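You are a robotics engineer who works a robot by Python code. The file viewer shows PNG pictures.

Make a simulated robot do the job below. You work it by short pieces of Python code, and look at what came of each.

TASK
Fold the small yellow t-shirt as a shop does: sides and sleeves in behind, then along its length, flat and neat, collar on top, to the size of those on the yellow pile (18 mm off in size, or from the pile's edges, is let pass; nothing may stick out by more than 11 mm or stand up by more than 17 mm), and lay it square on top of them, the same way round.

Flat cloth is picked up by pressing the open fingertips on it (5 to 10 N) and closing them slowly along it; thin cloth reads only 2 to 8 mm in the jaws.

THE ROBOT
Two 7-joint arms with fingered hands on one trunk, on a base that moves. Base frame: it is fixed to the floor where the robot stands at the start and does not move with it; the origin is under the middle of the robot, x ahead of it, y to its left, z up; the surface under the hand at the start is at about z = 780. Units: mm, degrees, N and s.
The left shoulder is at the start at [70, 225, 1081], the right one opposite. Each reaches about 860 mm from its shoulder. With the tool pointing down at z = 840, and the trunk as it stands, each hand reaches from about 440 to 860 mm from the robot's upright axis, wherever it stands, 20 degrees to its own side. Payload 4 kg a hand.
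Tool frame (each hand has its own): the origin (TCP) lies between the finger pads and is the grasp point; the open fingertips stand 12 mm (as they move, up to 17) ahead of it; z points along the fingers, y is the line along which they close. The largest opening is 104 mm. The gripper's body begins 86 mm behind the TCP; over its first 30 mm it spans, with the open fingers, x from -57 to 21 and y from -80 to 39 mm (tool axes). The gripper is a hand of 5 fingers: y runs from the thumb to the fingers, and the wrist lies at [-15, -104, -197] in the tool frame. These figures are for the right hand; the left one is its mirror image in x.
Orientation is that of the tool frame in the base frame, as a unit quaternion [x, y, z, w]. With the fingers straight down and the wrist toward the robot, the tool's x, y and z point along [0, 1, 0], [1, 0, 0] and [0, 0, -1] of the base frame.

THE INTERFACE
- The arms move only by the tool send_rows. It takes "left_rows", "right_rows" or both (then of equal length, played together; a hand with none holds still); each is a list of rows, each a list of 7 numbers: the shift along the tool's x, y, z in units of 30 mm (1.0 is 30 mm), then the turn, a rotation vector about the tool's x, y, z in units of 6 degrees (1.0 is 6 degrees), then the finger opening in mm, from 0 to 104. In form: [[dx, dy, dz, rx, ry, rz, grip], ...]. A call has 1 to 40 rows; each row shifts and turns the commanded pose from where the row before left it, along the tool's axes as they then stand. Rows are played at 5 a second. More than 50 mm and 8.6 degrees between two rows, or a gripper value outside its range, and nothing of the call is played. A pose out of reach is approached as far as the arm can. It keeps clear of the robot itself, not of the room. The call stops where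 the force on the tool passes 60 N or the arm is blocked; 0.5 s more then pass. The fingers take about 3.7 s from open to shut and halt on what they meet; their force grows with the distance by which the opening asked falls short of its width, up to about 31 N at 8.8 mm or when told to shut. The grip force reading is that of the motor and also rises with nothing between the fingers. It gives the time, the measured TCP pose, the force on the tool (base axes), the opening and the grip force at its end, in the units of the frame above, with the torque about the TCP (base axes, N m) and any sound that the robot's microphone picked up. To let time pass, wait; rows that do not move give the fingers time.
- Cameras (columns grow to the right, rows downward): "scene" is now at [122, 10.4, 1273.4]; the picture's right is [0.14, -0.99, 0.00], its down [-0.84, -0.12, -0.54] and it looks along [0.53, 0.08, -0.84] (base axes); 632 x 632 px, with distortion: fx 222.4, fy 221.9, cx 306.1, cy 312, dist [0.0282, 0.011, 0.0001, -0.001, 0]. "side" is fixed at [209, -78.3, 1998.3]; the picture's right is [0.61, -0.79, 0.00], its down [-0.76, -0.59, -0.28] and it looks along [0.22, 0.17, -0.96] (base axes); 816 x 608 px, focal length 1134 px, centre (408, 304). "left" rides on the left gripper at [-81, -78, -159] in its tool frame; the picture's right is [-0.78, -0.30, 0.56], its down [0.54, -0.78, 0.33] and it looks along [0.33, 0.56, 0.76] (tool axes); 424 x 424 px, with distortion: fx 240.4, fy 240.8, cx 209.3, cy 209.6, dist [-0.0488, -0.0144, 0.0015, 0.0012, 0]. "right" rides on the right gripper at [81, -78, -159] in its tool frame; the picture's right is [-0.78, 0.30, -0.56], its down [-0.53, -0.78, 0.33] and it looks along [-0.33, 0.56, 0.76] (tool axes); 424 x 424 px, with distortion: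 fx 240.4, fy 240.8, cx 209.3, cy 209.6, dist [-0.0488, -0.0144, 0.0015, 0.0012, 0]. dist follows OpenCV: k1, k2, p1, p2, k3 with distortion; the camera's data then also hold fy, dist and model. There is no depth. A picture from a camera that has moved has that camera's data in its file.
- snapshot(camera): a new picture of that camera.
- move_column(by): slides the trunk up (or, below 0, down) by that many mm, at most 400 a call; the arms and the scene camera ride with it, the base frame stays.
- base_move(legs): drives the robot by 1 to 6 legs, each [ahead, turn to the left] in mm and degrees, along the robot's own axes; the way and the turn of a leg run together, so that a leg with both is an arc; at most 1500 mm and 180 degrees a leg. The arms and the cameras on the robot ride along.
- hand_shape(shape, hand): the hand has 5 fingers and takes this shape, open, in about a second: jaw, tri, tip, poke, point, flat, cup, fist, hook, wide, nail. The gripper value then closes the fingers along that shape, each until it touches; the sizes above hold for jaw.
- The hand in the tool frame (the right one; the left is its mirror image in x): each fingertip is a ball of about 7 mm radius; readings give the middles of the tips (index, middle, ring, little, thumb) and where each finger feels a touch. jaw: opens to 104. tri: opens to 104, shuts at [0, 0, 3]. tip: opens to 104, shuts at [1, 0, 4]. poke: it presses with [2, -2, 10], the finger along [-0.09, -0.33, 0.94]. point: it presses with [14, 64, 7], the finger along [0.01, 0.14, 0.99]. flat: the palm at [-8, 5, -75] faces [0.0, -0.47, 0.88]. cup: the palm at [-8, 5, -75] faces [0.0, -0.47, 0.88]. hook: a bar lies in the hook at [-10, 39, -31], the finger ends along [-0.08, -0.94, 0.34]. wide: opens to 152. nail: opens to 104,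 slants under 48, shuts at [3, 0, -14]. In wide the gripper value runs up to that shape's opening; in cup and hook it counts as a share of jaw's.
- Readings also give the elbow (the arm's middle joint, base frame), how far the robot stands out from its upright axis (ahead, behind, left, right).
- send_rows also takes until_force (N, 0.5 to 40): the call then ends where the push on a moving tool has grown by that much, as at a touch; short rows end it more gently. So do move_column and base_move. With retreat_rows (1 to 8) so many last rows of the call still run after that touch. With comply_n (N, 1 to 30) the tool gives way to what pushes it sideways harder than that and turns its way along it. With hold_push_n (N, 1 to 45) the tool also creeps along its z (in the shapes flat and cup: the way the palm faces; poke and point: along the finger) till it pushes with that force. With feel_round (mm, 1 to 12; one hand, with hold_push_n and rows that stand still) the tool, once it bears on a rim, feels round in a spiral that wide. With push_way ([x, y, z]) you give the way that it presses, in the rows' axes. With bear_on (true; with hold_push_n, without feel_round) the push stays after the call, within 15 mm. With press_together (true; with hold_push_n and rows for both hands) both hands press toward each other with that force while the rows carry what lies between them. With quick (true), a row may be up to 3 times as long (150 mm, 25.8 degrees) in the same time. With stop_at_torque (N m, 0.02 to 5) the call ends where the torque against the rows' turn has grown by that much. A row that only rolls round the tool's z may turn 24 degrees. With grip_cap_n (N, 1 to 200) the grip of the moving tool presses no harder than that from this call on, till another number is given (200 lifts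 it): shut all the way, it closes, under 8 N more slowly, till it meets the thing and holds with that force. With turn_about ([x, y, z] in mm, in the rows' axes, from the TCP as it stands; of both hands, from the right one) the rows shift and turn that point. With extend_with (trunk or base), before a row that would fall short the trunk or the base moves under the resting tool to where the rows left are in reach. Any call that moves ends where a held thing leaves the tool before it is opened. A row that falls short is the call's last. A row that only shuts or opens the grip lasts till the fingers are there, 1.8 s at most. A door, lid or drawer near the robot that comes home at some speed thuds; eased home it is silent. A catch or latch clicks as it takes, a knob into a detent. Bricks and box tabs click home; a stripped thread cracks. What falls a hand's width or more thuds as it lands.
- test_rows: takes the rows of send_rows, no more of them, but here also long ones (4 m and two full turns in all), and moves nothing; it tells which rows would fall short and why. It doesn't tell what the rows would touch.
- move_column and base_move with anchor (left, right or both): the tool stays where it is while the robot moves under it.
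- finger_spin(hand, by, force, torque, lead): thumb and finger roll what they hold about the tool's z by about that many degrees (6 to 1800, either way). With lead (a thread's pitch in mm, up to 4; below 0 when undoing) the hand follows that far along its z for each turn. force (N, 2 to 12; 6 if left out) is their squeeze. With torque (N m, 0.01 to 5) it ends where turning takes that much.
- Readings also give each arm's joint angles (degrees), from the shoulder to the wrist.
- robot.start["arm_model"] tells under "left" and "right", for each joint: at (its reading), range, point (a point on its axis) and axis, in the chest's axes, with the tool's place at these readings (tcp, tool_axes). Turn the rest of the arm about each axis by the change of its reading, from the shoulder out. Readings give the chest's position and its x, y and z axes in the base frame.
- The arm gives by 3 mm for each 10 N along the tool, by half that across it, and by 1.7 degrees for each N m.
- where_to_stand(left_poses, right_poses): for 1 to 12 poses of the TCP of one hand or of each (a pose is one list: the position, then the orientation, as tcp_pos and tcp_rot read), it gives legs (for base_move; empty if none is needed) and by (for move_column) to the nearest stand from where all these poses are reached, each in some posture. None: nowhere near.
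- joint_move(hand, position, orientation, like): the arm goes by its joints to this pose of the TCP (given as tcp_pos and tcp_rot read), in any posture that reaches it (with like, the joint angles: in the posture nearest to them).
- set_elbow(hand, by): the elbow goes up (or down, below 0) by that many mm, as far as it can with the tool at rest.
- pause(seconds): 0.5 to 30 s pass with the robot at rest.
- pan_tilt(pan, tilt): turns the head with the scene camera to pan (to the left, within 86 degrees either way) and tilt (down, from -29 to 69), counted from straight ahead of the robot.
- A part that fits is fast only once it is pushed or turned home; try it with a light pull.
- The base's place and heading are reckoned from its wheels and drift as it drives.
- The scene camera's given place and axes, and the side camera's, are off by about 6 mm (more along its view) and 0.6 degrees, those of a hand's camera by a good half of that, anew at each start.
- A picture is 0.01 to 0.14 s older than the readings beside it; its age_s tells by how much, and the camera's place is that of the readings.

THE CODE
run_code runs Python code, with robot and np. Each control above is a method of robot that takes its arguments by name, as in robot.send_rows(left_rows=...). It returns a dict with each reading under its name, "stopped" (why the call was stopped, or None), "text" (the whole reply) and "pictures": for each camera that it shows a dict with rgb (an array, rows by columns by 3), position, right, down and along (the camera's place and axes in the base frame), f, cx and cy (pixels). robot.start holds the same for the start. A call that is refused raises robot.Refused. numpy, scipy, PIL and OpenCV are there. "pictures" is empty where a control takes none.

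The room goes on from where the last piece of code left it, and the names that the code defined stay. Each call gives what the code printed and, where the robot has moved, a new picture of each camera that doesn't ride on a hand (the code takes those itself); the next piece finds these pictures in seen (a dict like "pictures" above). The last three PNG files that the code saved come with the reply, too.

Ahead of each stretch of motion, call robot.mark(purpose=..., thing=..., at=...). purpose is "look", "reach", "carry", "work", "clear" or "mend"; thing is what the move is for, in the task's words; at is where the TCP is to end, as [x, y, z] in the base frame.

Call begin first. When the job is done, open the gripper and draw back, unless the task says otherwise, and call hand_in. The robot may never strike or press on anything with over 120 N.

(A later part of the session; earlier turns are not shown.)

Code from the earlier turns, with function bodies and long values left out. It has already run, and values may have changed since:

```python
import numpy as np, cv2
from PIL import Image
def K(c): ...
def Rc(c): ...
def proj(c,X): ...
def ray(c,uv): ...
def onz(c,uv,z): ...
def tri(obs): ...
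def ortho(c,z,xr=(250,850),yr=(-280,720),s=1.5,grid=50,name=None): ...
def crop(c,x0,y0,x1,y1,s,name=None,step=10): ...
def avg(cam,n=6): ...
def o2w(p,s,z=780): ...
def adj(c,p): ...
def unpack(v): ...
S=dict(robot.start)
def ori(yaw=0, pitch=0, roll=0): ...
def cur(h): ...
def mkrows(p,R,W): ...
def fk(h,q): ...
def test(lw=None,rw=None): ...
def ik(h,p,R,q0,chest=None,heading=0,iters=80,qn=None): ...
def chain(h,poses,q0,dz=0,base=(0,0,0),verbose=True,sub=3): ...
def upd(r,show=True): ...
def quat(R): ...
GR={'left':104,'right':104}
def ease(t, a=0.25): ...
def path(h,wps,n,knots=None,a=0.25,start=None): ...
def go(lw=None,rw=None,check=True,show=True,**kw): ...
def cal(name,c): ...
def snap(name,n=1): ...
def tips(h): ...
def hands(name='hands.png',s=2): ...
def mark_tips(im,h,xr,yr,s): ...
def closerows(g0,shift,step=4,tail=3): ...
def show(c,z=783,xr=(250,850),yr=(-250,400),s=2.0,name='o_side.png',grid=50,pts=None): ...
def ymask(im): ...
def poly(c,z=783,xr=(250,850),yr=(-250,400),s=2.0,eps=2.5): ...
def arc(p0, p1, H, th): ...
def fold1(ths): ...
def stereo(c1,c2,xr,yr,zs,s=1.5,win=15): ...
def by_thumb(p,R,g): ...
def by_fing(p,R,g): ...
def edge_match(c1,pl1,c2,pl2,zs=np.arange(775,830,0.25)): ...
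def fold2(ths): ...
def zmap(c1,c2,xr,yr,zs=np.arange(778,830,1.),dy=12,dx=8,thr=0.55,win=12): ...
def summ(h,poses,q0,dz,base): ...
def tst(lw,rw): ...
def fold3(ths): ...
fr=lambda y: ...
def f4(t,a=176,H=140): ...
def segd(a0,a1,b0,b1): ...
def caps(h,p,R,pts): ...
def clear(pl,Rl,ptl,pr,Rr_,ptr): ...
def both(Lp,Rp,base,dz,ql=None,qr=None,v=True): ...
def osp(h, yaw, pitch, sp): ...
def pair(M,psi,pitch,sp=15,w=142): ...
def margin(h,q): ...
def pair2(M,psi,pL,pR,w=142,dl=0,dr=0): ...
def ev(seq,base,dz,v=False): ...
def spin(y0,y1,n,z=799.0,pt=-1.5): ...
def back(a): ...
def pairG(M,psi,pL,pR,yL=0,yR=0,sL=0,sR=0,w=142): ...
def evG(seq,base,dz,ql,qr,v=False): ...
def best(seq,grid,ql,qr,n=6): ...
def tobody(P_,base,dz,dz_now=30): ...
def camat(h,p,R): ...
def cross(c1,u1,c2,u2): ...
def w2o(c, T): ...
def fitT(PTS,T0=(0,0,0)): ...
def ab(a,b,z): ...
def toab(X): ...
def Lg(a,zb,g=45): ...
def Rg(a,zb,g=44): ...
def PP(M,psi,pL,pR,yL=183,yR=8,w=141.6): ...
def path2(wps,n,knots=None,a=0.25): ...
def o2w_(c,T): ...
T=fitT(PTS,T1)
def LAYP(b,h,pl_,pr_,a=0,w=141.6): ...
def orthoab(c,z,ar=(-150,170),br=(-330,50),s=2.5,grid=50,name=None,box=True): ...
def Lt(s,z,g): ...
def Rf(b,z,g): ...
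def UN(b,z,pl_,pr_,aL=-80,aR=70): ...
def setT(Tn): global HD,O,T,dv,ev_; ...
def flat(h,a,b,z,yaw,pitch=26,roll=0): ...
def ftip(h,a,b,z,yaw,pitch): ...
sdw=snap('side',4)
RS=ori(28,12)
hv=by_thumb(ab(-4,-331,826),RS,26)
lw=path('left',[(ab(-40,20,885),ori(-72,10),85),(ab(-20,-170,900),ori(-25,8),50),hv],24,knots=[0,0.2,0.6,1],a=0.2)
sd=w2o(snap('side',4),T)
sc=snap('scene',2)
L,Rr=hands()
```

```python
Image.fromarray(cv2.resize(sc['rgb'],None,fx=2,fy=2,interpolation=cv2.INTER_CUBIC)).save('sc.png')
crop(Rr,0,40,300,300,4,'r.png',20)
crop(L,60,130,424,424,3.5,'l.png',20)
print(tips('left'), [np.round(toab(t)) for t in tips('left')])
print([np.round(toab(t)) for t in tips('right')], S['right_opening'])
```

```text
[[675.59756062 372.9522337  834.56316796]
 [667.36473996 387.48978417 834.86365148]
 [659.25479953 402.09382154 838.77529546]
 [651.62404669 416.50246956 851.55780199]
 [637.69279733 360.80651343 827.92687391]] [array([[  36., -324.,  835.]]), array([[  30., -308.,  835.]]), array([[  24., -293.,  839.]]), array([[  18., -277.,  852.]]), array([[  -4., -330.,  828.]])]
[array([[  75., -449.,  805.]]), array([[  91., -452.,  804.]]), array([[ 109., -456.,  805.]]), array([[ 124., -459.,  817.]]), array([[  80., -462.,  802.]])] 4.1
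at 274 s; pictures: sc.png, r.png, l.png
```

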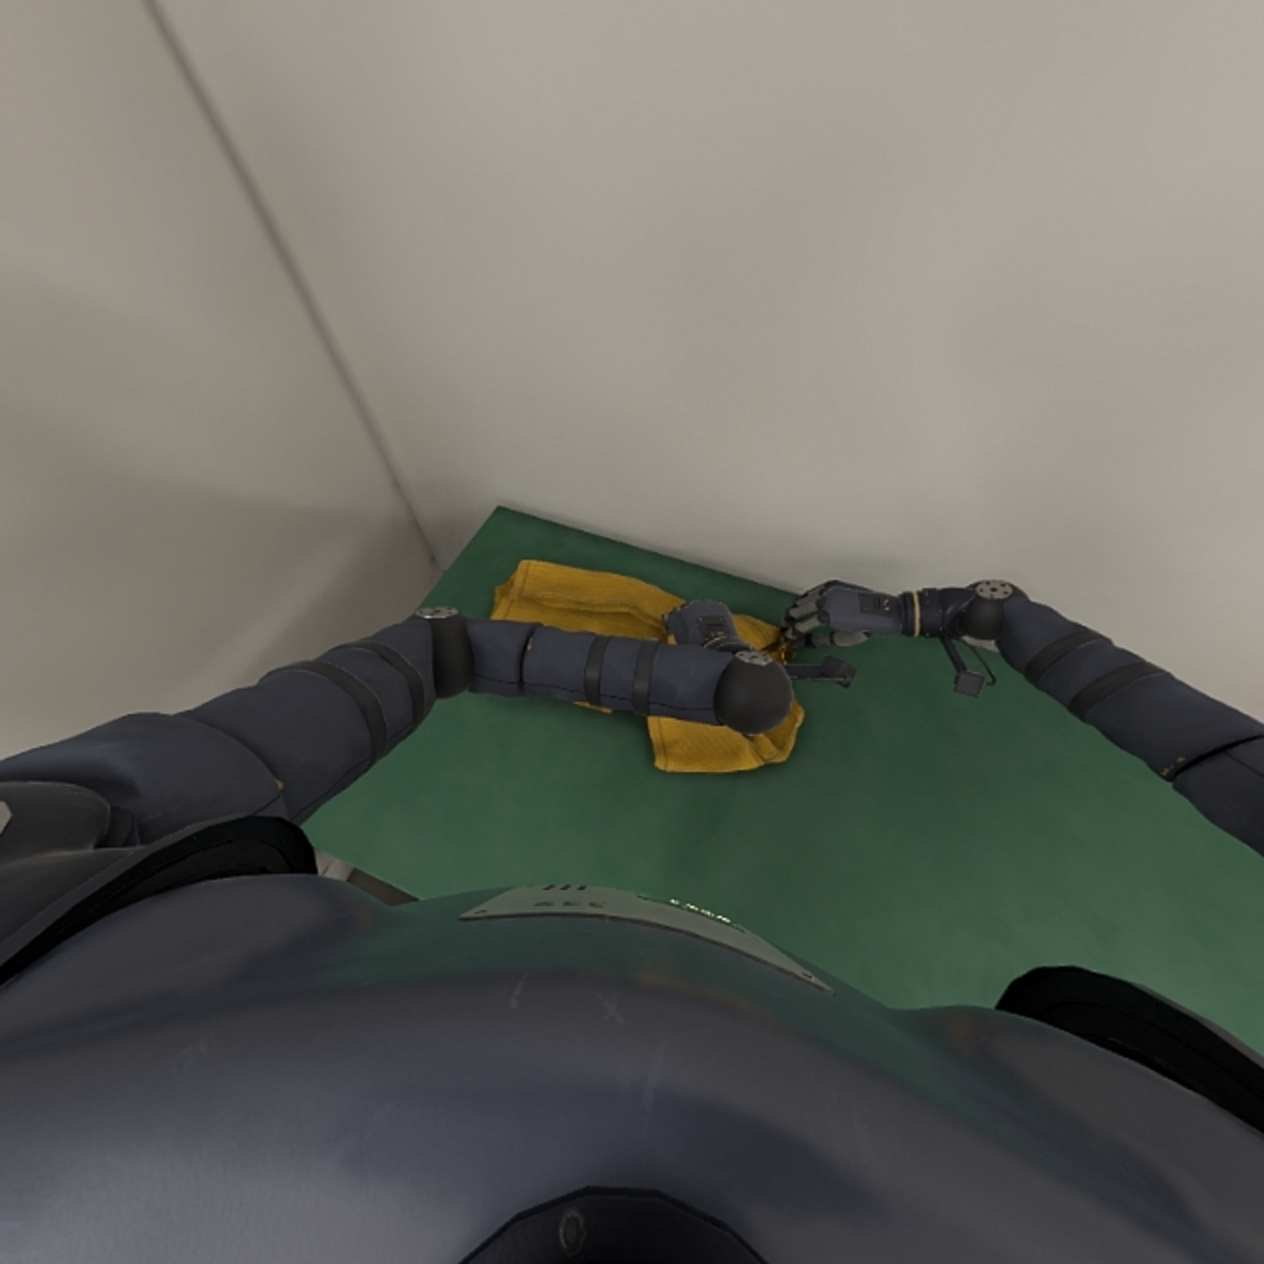

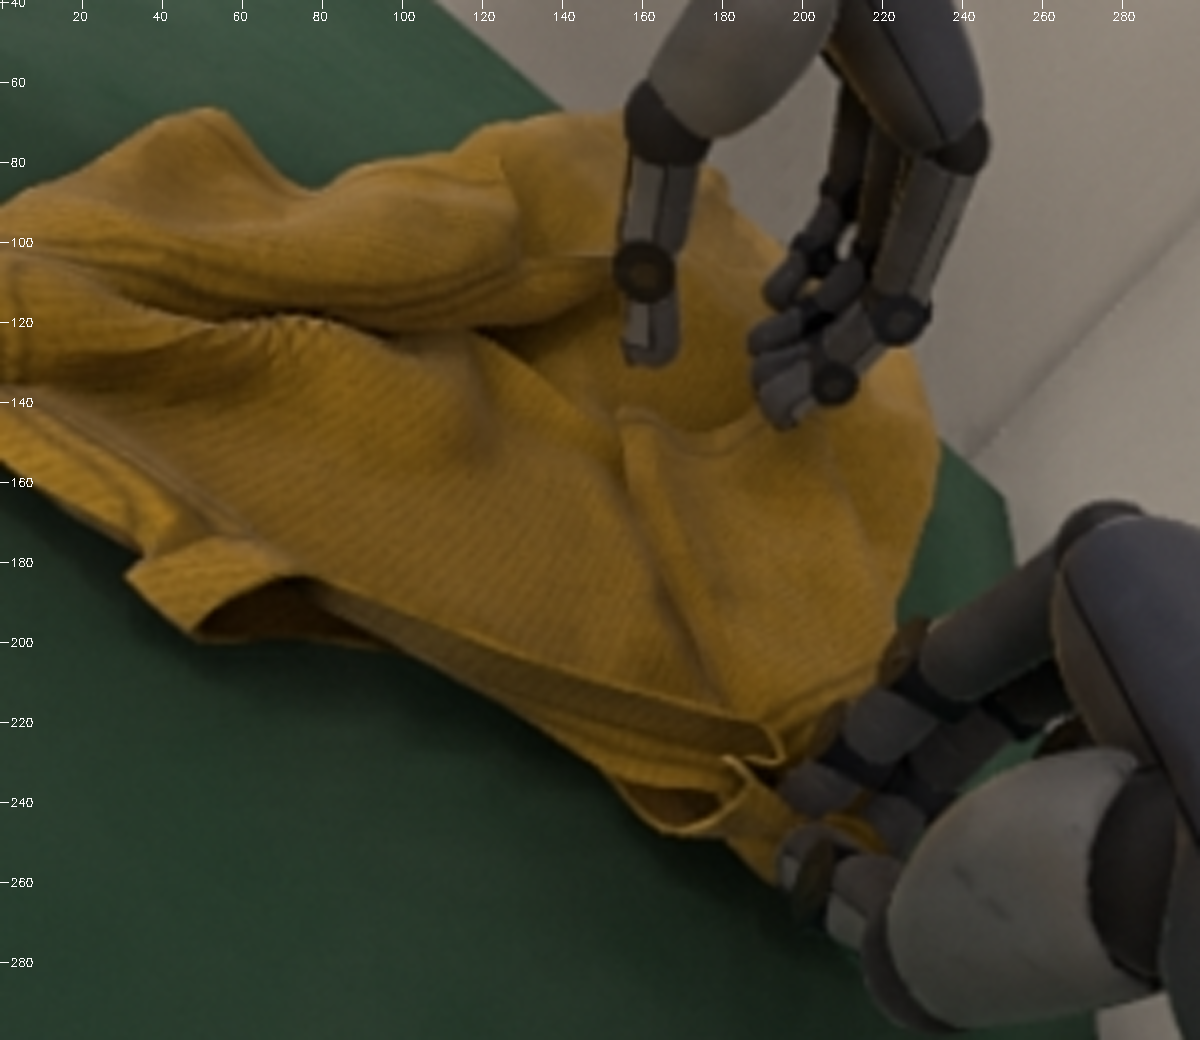

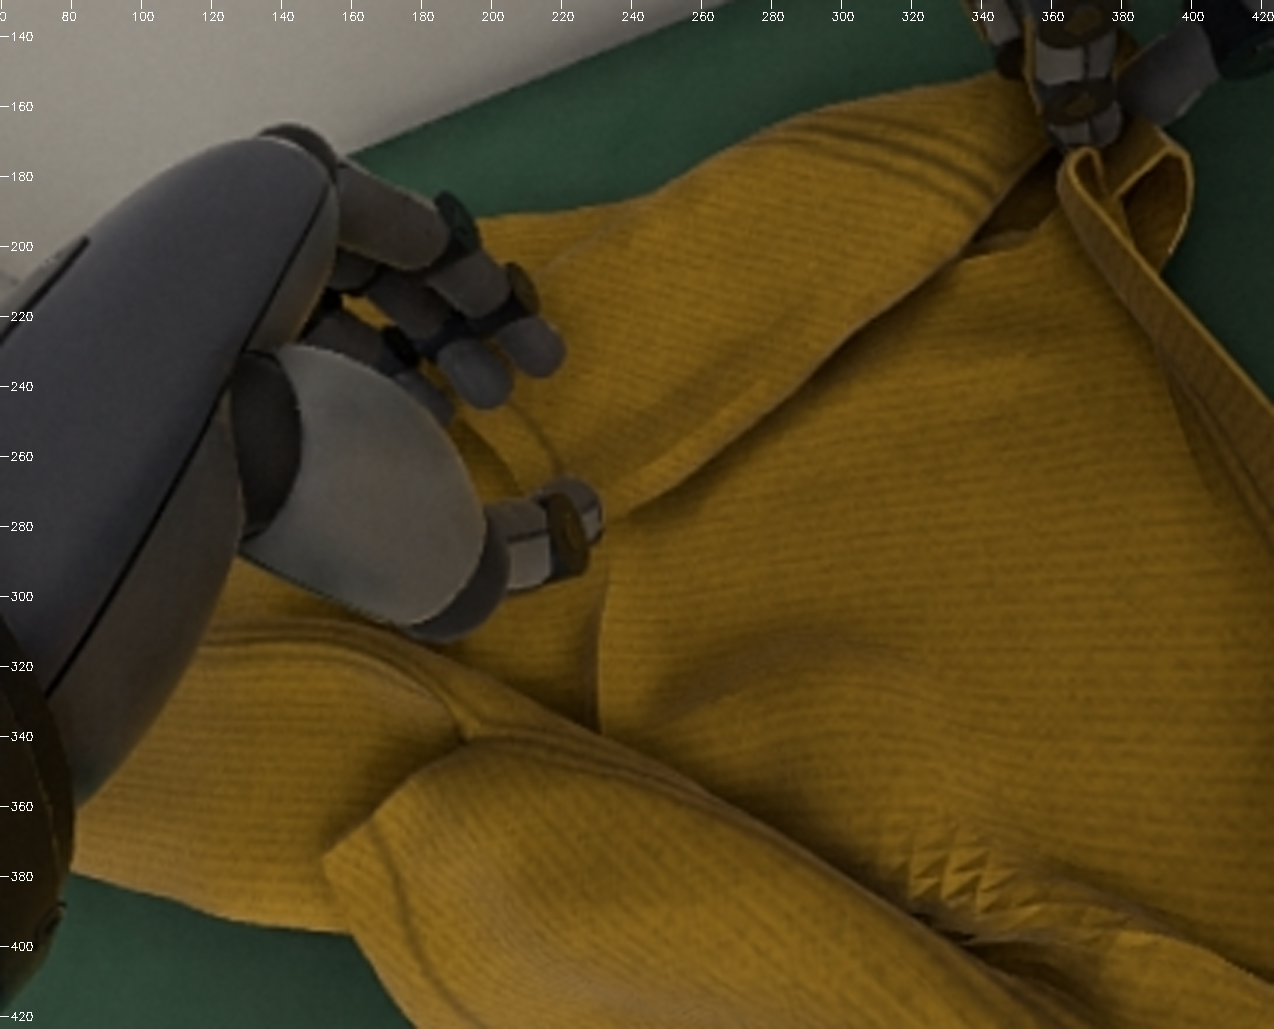

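```python
w=by_thumb(ab(-2,-331,795.5),RS,25)
robot.mark(purpose='mend',thing='far sleeve of the yellow t-shirt',at=[float(x) for x in w[0]])
go(lw=path('left',[w],5))
L,Rr=hands()
crop(Rr,100,80,260,220,7,'r.png',10)
print([np.round(toab(t)) for t in tips('left')])
```

```text
t 275.8 stopped: None chest [203.5, 327.2, 1183.9]
   left [656.3, 369.7, 802.2] [-1.8, 1.1, 2.8] 26.7 0.0 [46.3, 2.9, -88.0, 99.2, -2.3, -106.7, 96.8]
   right [740.3, 245.9, 803.3] [-0.3, 0.3, -0.8] 4.1 15.1 [42.5, 53.2, -63.0, 76.3, 138.1, -59.8, -98.3]
[array([[  36., -324.,  802.]]), array([[  30., -307.,  802.]]), array([[  26., -292.,  807.]]), array([[  20., -278.,  818.]]), array([[  -4., -331.,  795.]])]
at 276 s; pictures: scene, side, hands.png, r.png
```

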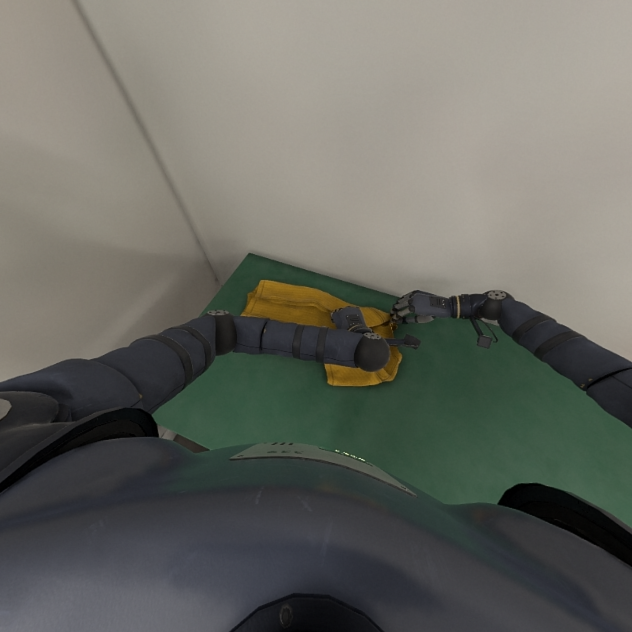

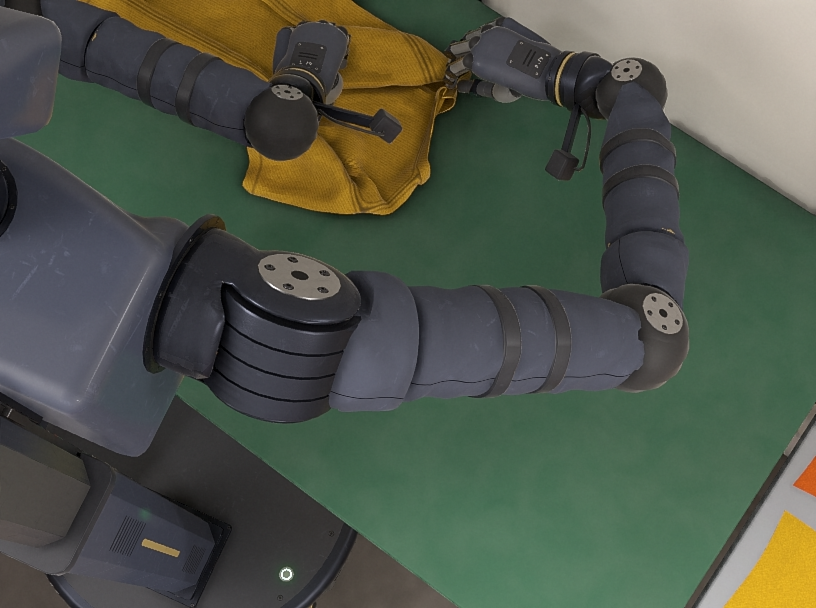

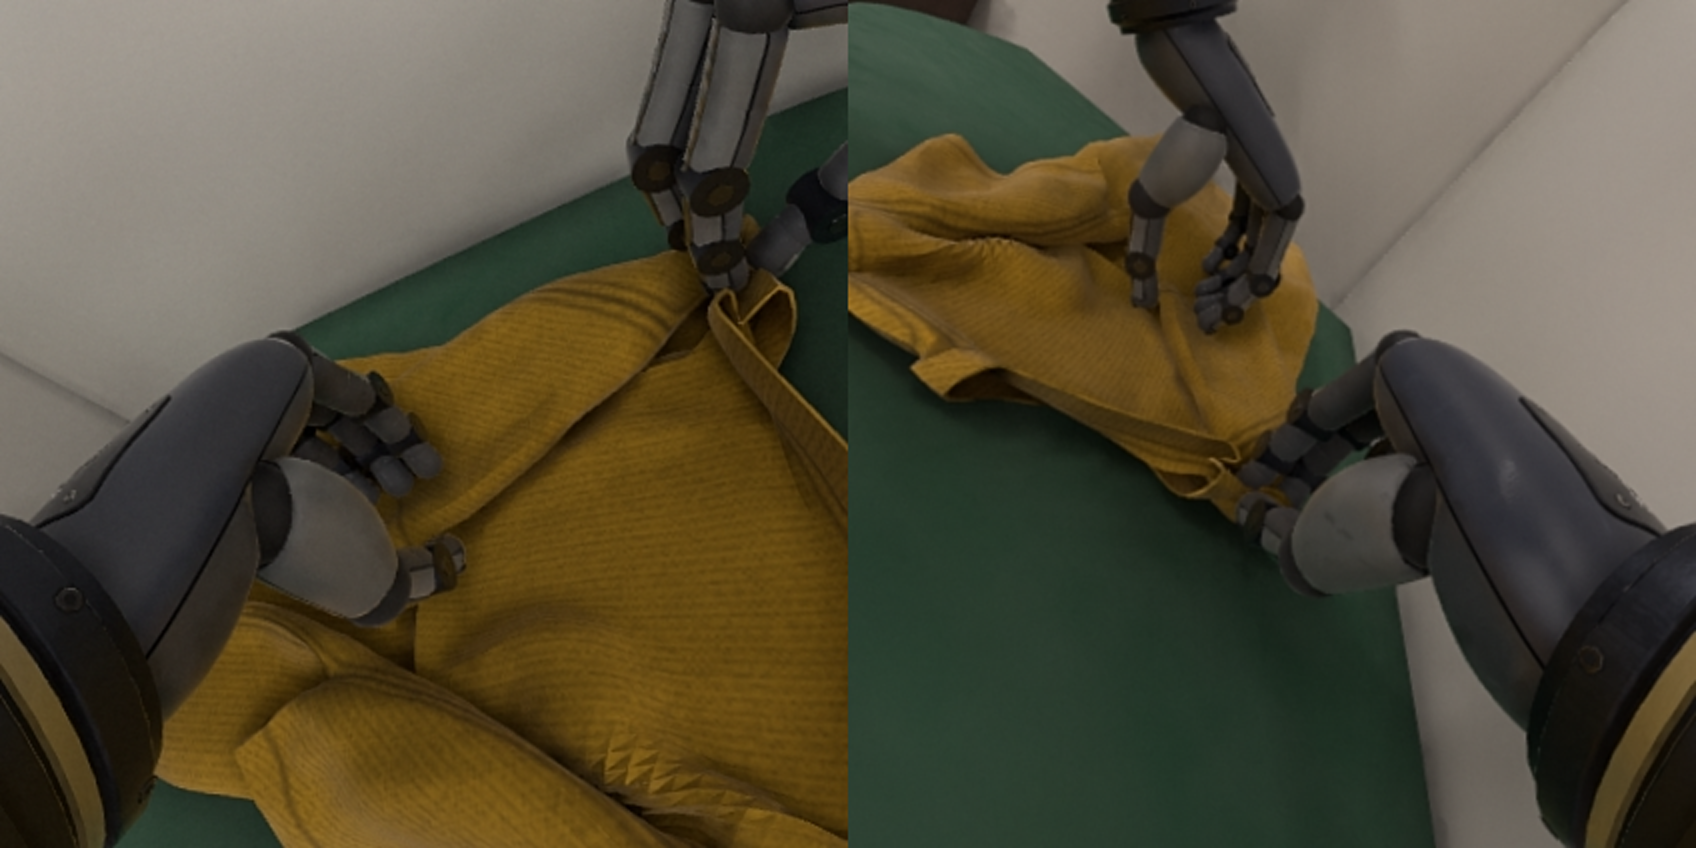

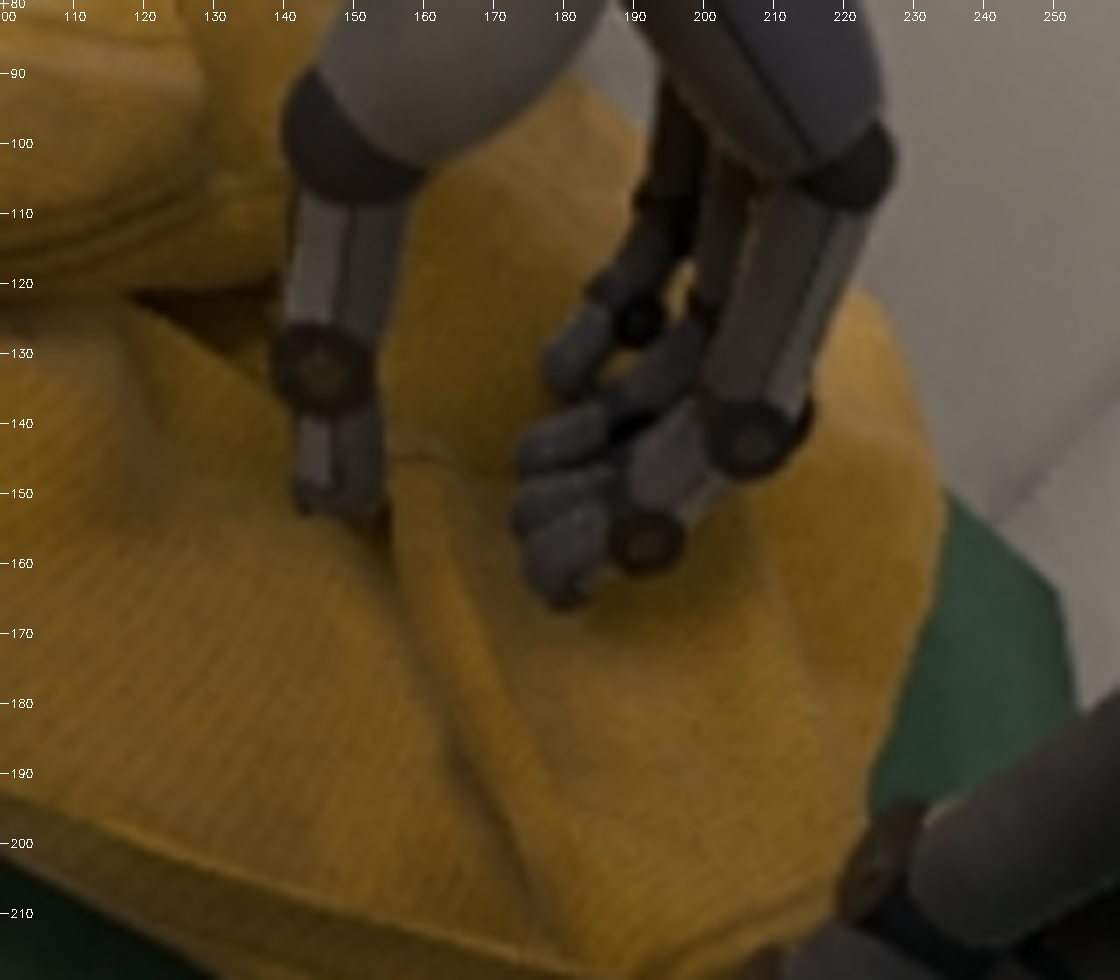

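```python
R1=ori(28,7)
w1=by_thumb(ab(-3,-331,794.5),R1,24)
y=R1[:,1]
w2=(w1[0]-2*y+np.array([0,0,-0.5]),R1,0)
lw=path('left',[w1],2,a=0)+[(w1[0]+(w2[0]-w1[0])*k/6,R1,24-4*k) for k in range(1,7)]+[w2]*2
robot.mark(purpose='mend',thing='far sleeve of the yellow t-shirt',at=[float(x) for x in w2[0]])
go(lw=lw,grip_cap_n=15)
L,Rr=hands()
crop(Rr,100,80,260,220,7,'r.png',10)
print([np.round(toab(t)) for t in tips('left')])
```

```text
t 279.1 stopped: None chest [203.5, 327.3, 1183.9]
   left [653.8, 367.6, 799.6] [-1.1, 1.0, 2.8] 6.8 14.6 [45.6, 3.1, -84.5, 98.9, 2.1, -105.9, 95.1]
   right [740.3, 245.9, 803.3] [-0.1, 0.3, -0.7] 4.1 14.9 [42.5, 53.2, -63.0, 76.3, 138.1, -59.8, -98.3]
[array([[  26., -327.,  796.]]), array([[  16., -313.,  797.]]), array([[  10., -299.,  800.]]), array([[   4., -283.,  813.]]), array([[  12., -328.,  800.]])]
at 279 s; pictures: scene, side, hands.png, r.png
```

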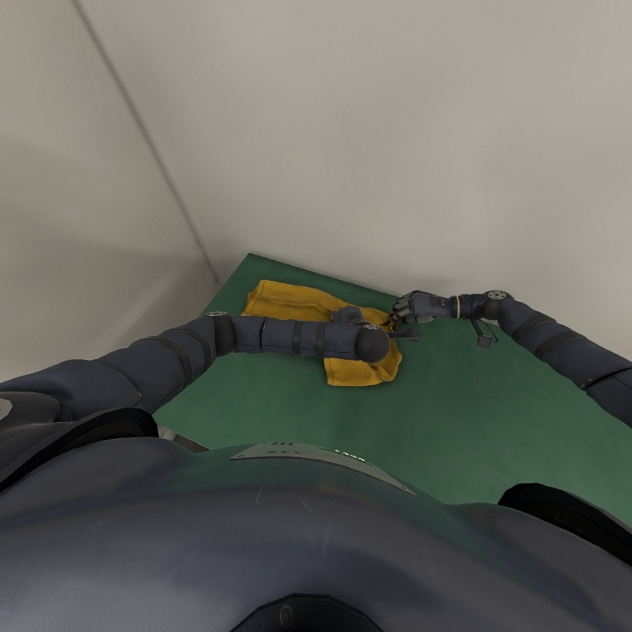

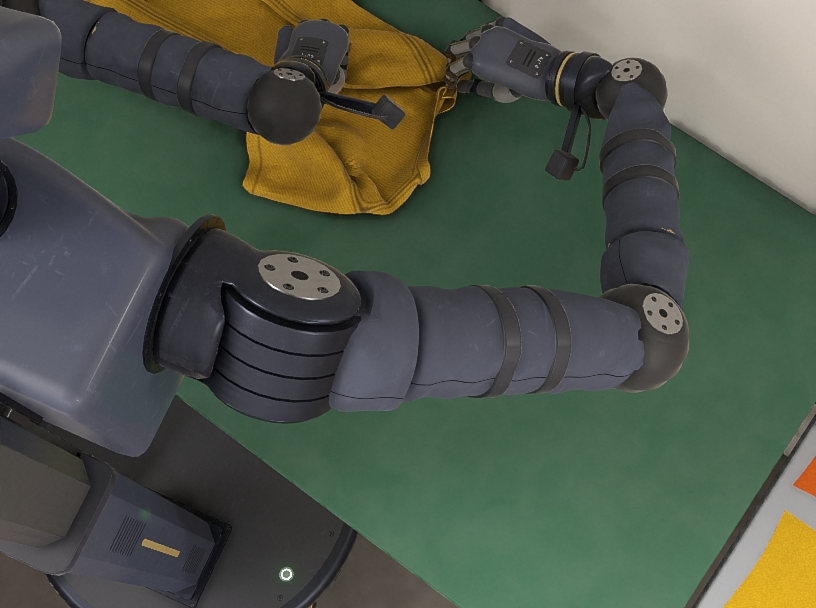

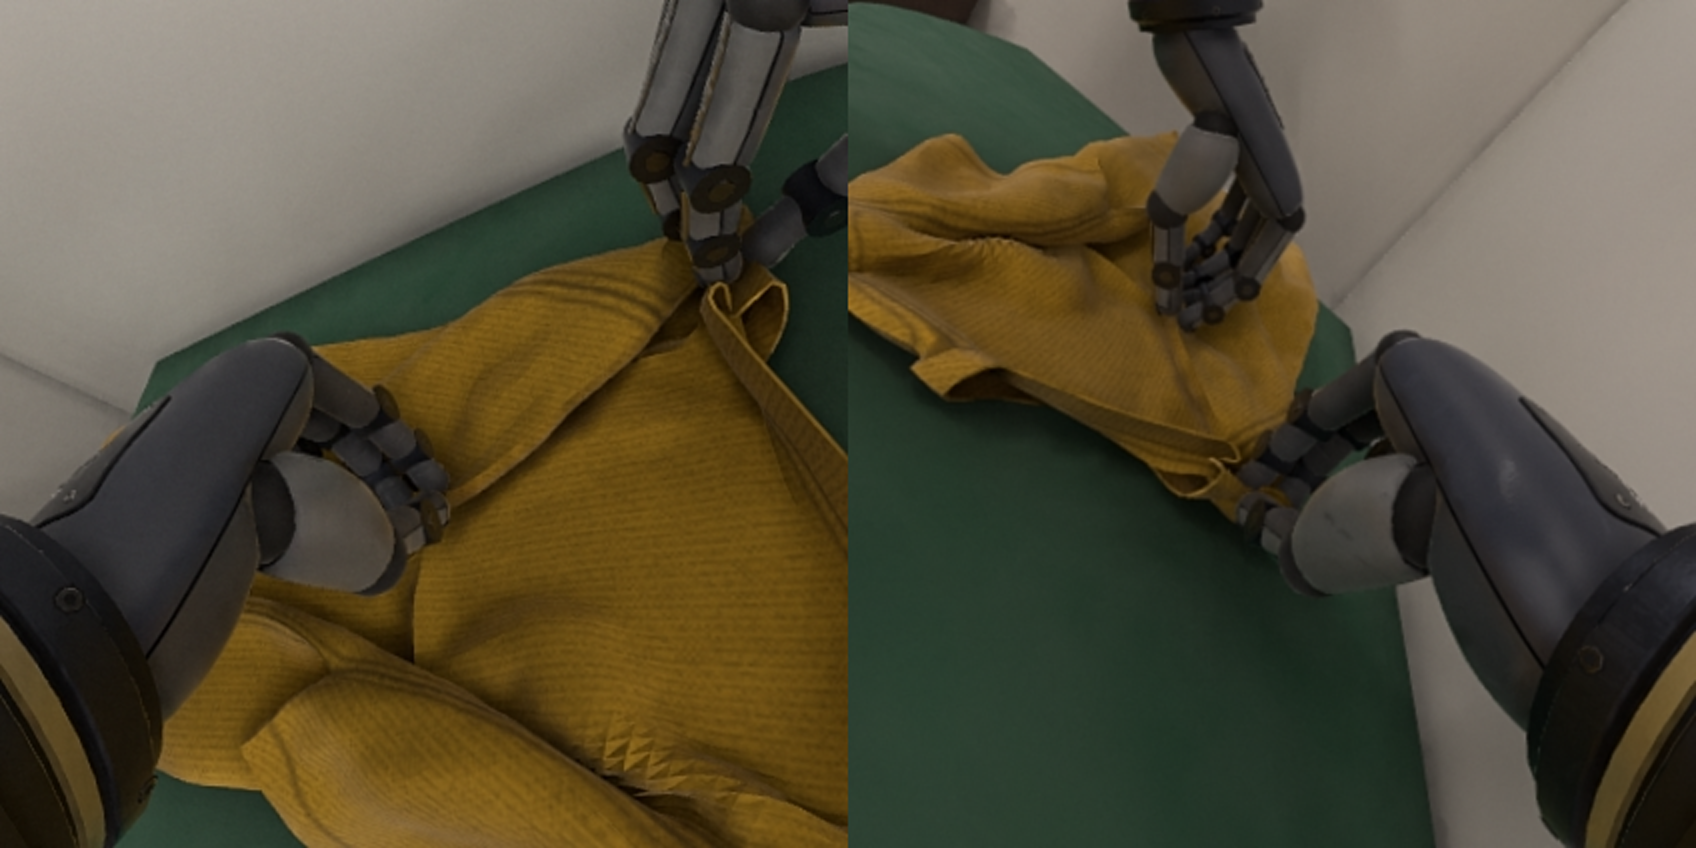

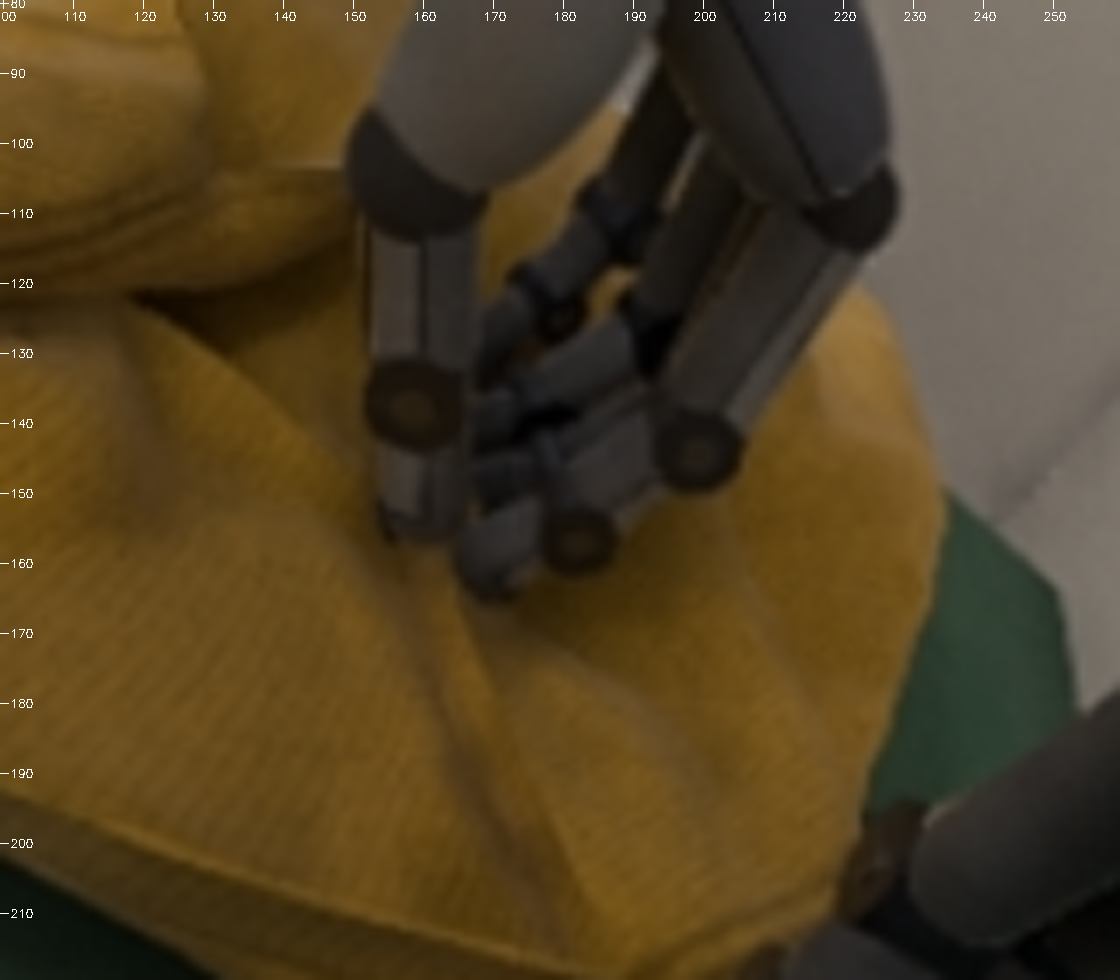

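```python
print(S['left_fingertips'], S.get('left_touch'))
w=(ab(8,-332,811),ori(32,9),0)
robot.mark(purpose='mend',thing='far sleeve of the yellow t-shirt',at=[float(x) for x in w[0]])
go(lw=path('left',[w],3))
L,Rr=hands()
crop(Rr,100,80,260,220,7,'r.png',10)
print(S['left_fingertips'],[np.round(toab(t)) for t in tips('left')])
```

```text
[[-5.0, 10.9, 4.9], [11.2, 6.8, 3.1], [26.8, 5.8, -0.2], [43.3, 7.6, -12.6], [-1.4, -1.7, -0.1]] None
t 280.5 stopped: None chest [203.5, 327.1, 1183.9]
   left [649.4, 361.1, 811.0] [-0.3, 1.1, 1.2] 4.9 15.1 [45.3, 0.5, -84.8, 98.6, -0.4, -110.6, 97.5]
   right [740.3, 245.8, 803.3] [-0.2, 0.4, -1.0] 4.1 15.3 [42.5, 53.2, -63.0, 76.3, 138.1, -59.8, -98.3]
[[-7.1, 10.8, 4.2], [10.7, 5.1, 3.7], [27.0, 5.3, 0.3], [43.2, 7.1, -12.0], [-2.4, -2.6, 0.5]] [array([[  21., -334.,  809.]]), array([[   9., -320.,  808.]]), array([[   2., -305.,  811.]]), array([[  -5., -290.,  824.]]), array([[   6., -335.,  810.]])]
at 281 s; pictures: scene, side, hands.png, r.png
```

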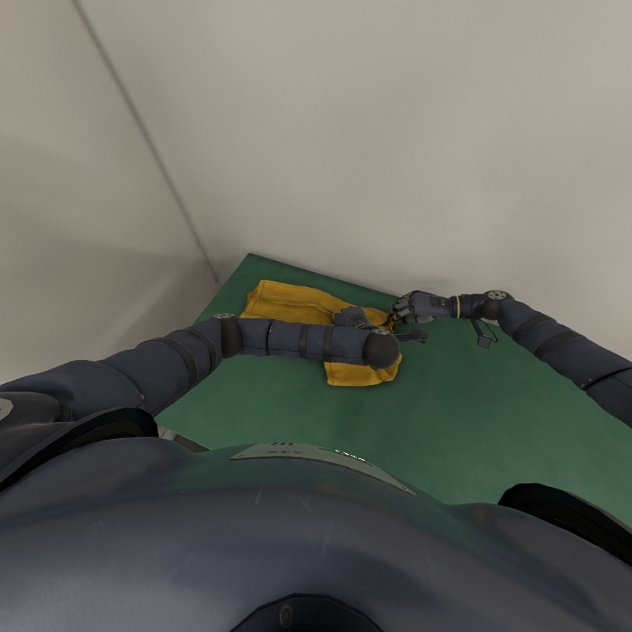

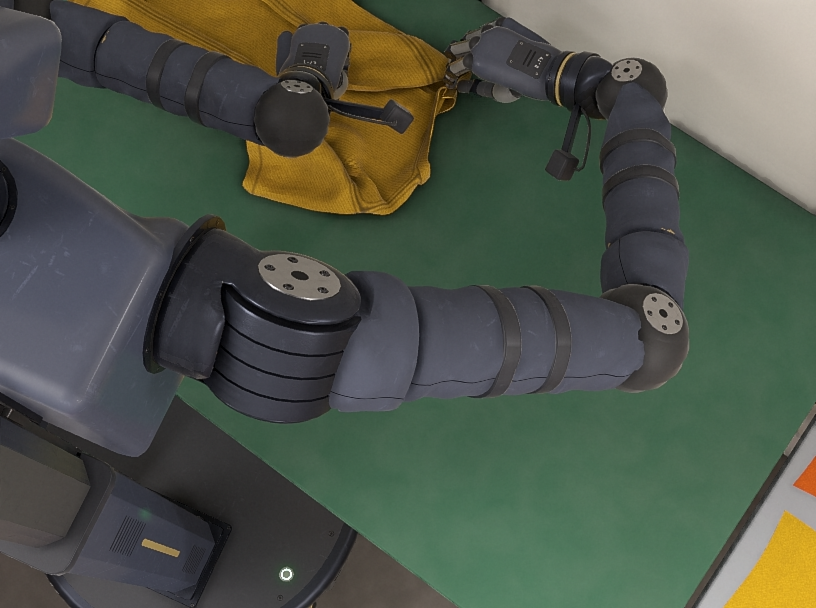

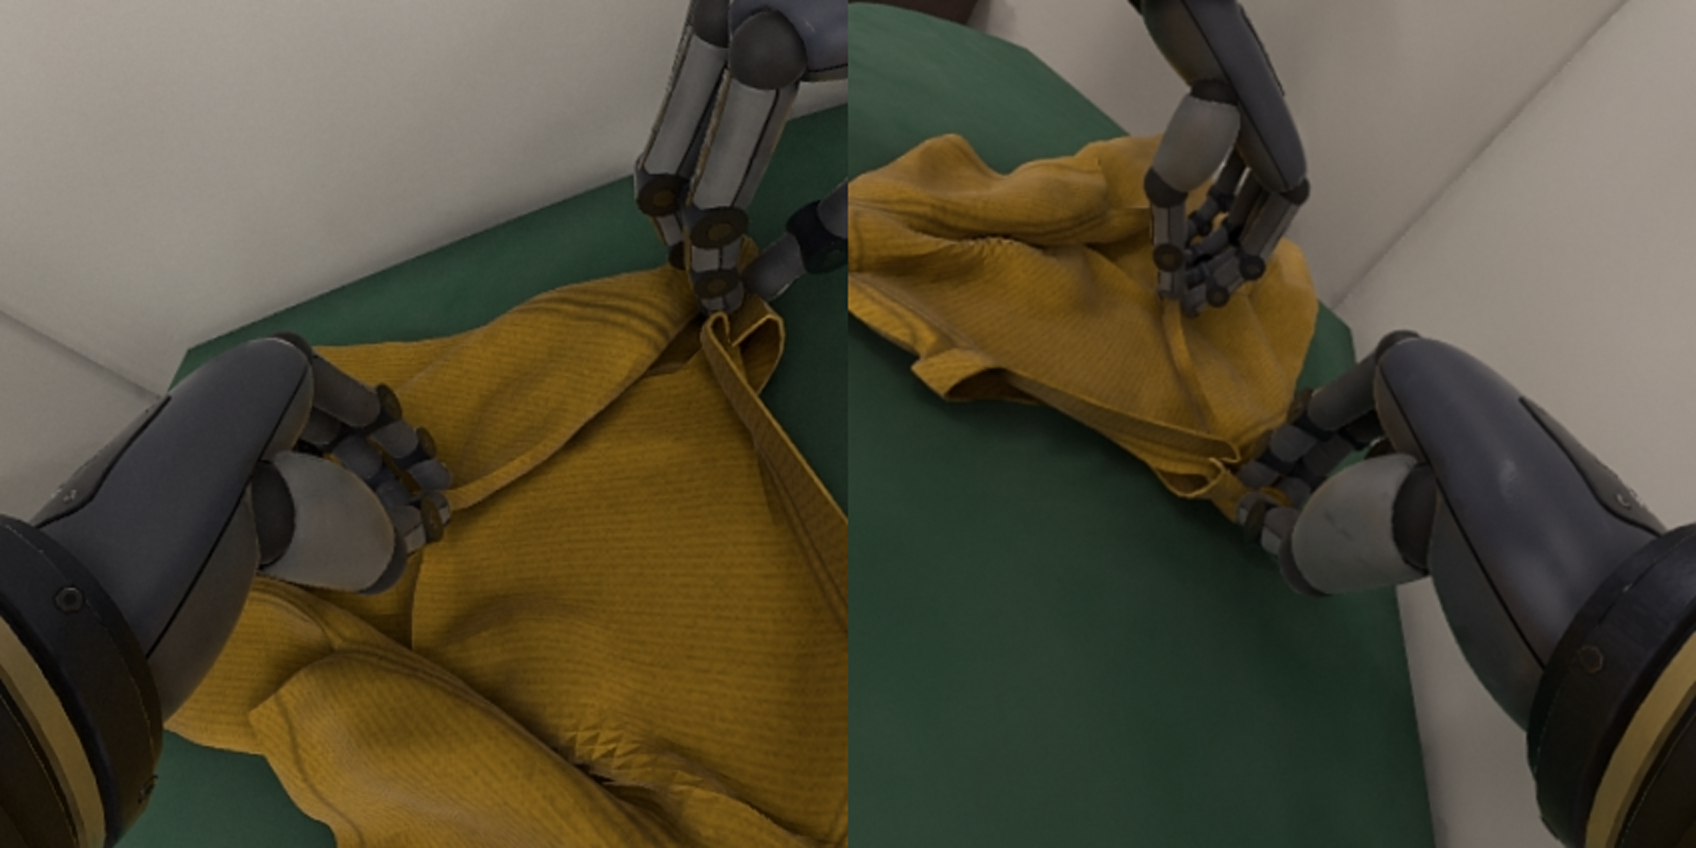

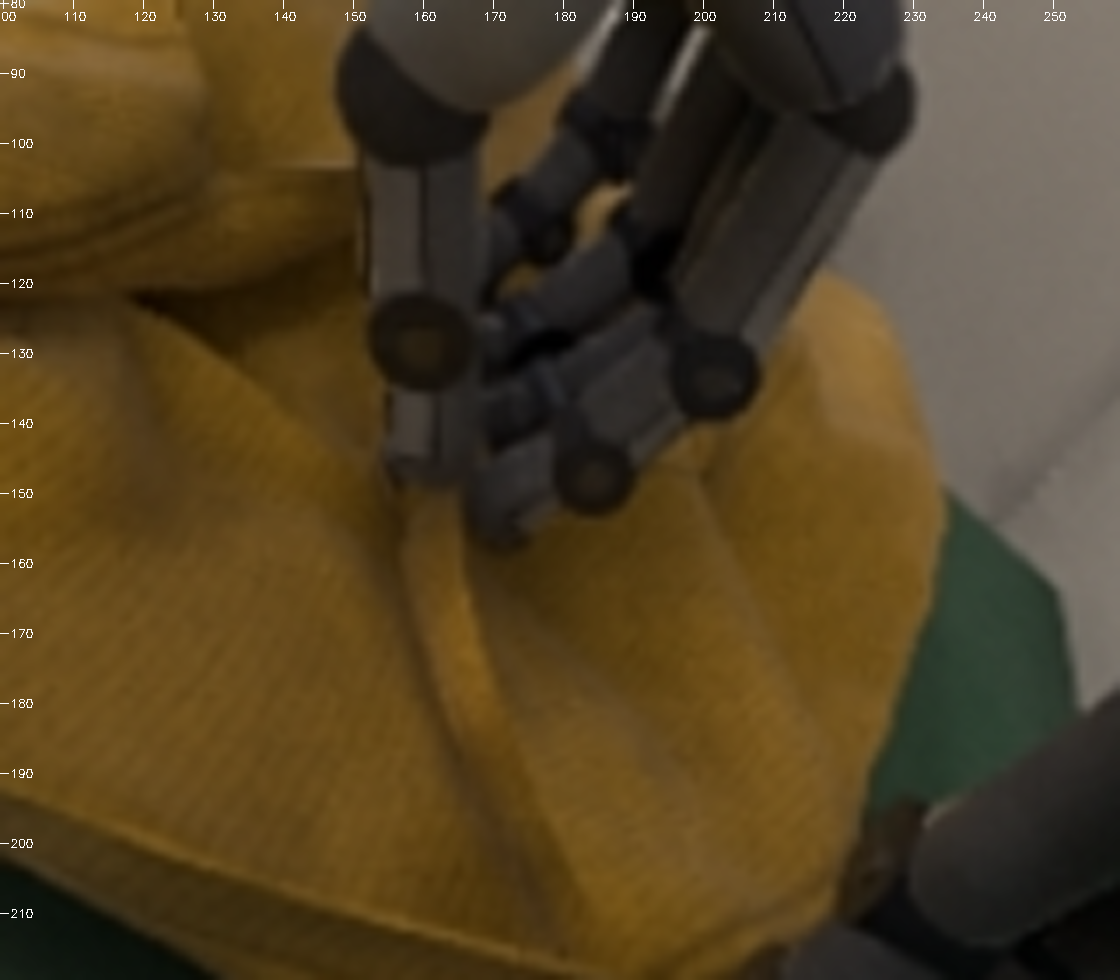

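```python
w=(ab(-36,-362,810),ori(45,12),0)
robot.mark(purpose='work',thing='far sleeve of the yellow t-shirt',at=[float(x) for x in w[0]])
go(lw=path('left',[(ab(-12,-343,815),ori(38,11),0),w],8))
L,Rr=hands()
sd=w2o(snap('side',4),T)
orthoab(sd,795,ar=(-220,220),br=(-540,50),s=2,name='o1.png')
print(S['left_fingertips'],[np.round(toab(t)) for t in tips('left')])
```

```text
t 282.6 stopped: None chest [203.5, 327.2, 1183.9]
   left [610.5, 324.2, 810.3] [-0.2, 0.8, 1.8] 4.9 14.9 [69.1, -15.2, -111.4, 90.6, 39.3, -115.3, 140.4]
   right [740.4, 245.8, 803.4] [-0.4, -0.8, -1.1] 4.1 14.9 [42.5, 53.2, -63.0, 76.3, 138.1, -59.8, -98.3]
[[-7.1, 10.8, 4.2], [10.7, 5.1, 3.7], [27.0, 5.3, 0.3], [43.2, 7.1, -12.0], [-2.4, -2.6, 0.5]] [array([[ -23., -361.,  808.]]), array([[ -38., -350.,  808.]]), array([[ -48., -338.,  811.]]), array([[ -58., -325.,  824.]]), array([[ -37., -366.,  809.]])]
at 283 s; pictures: scene, side, hands.png, o1.png
```

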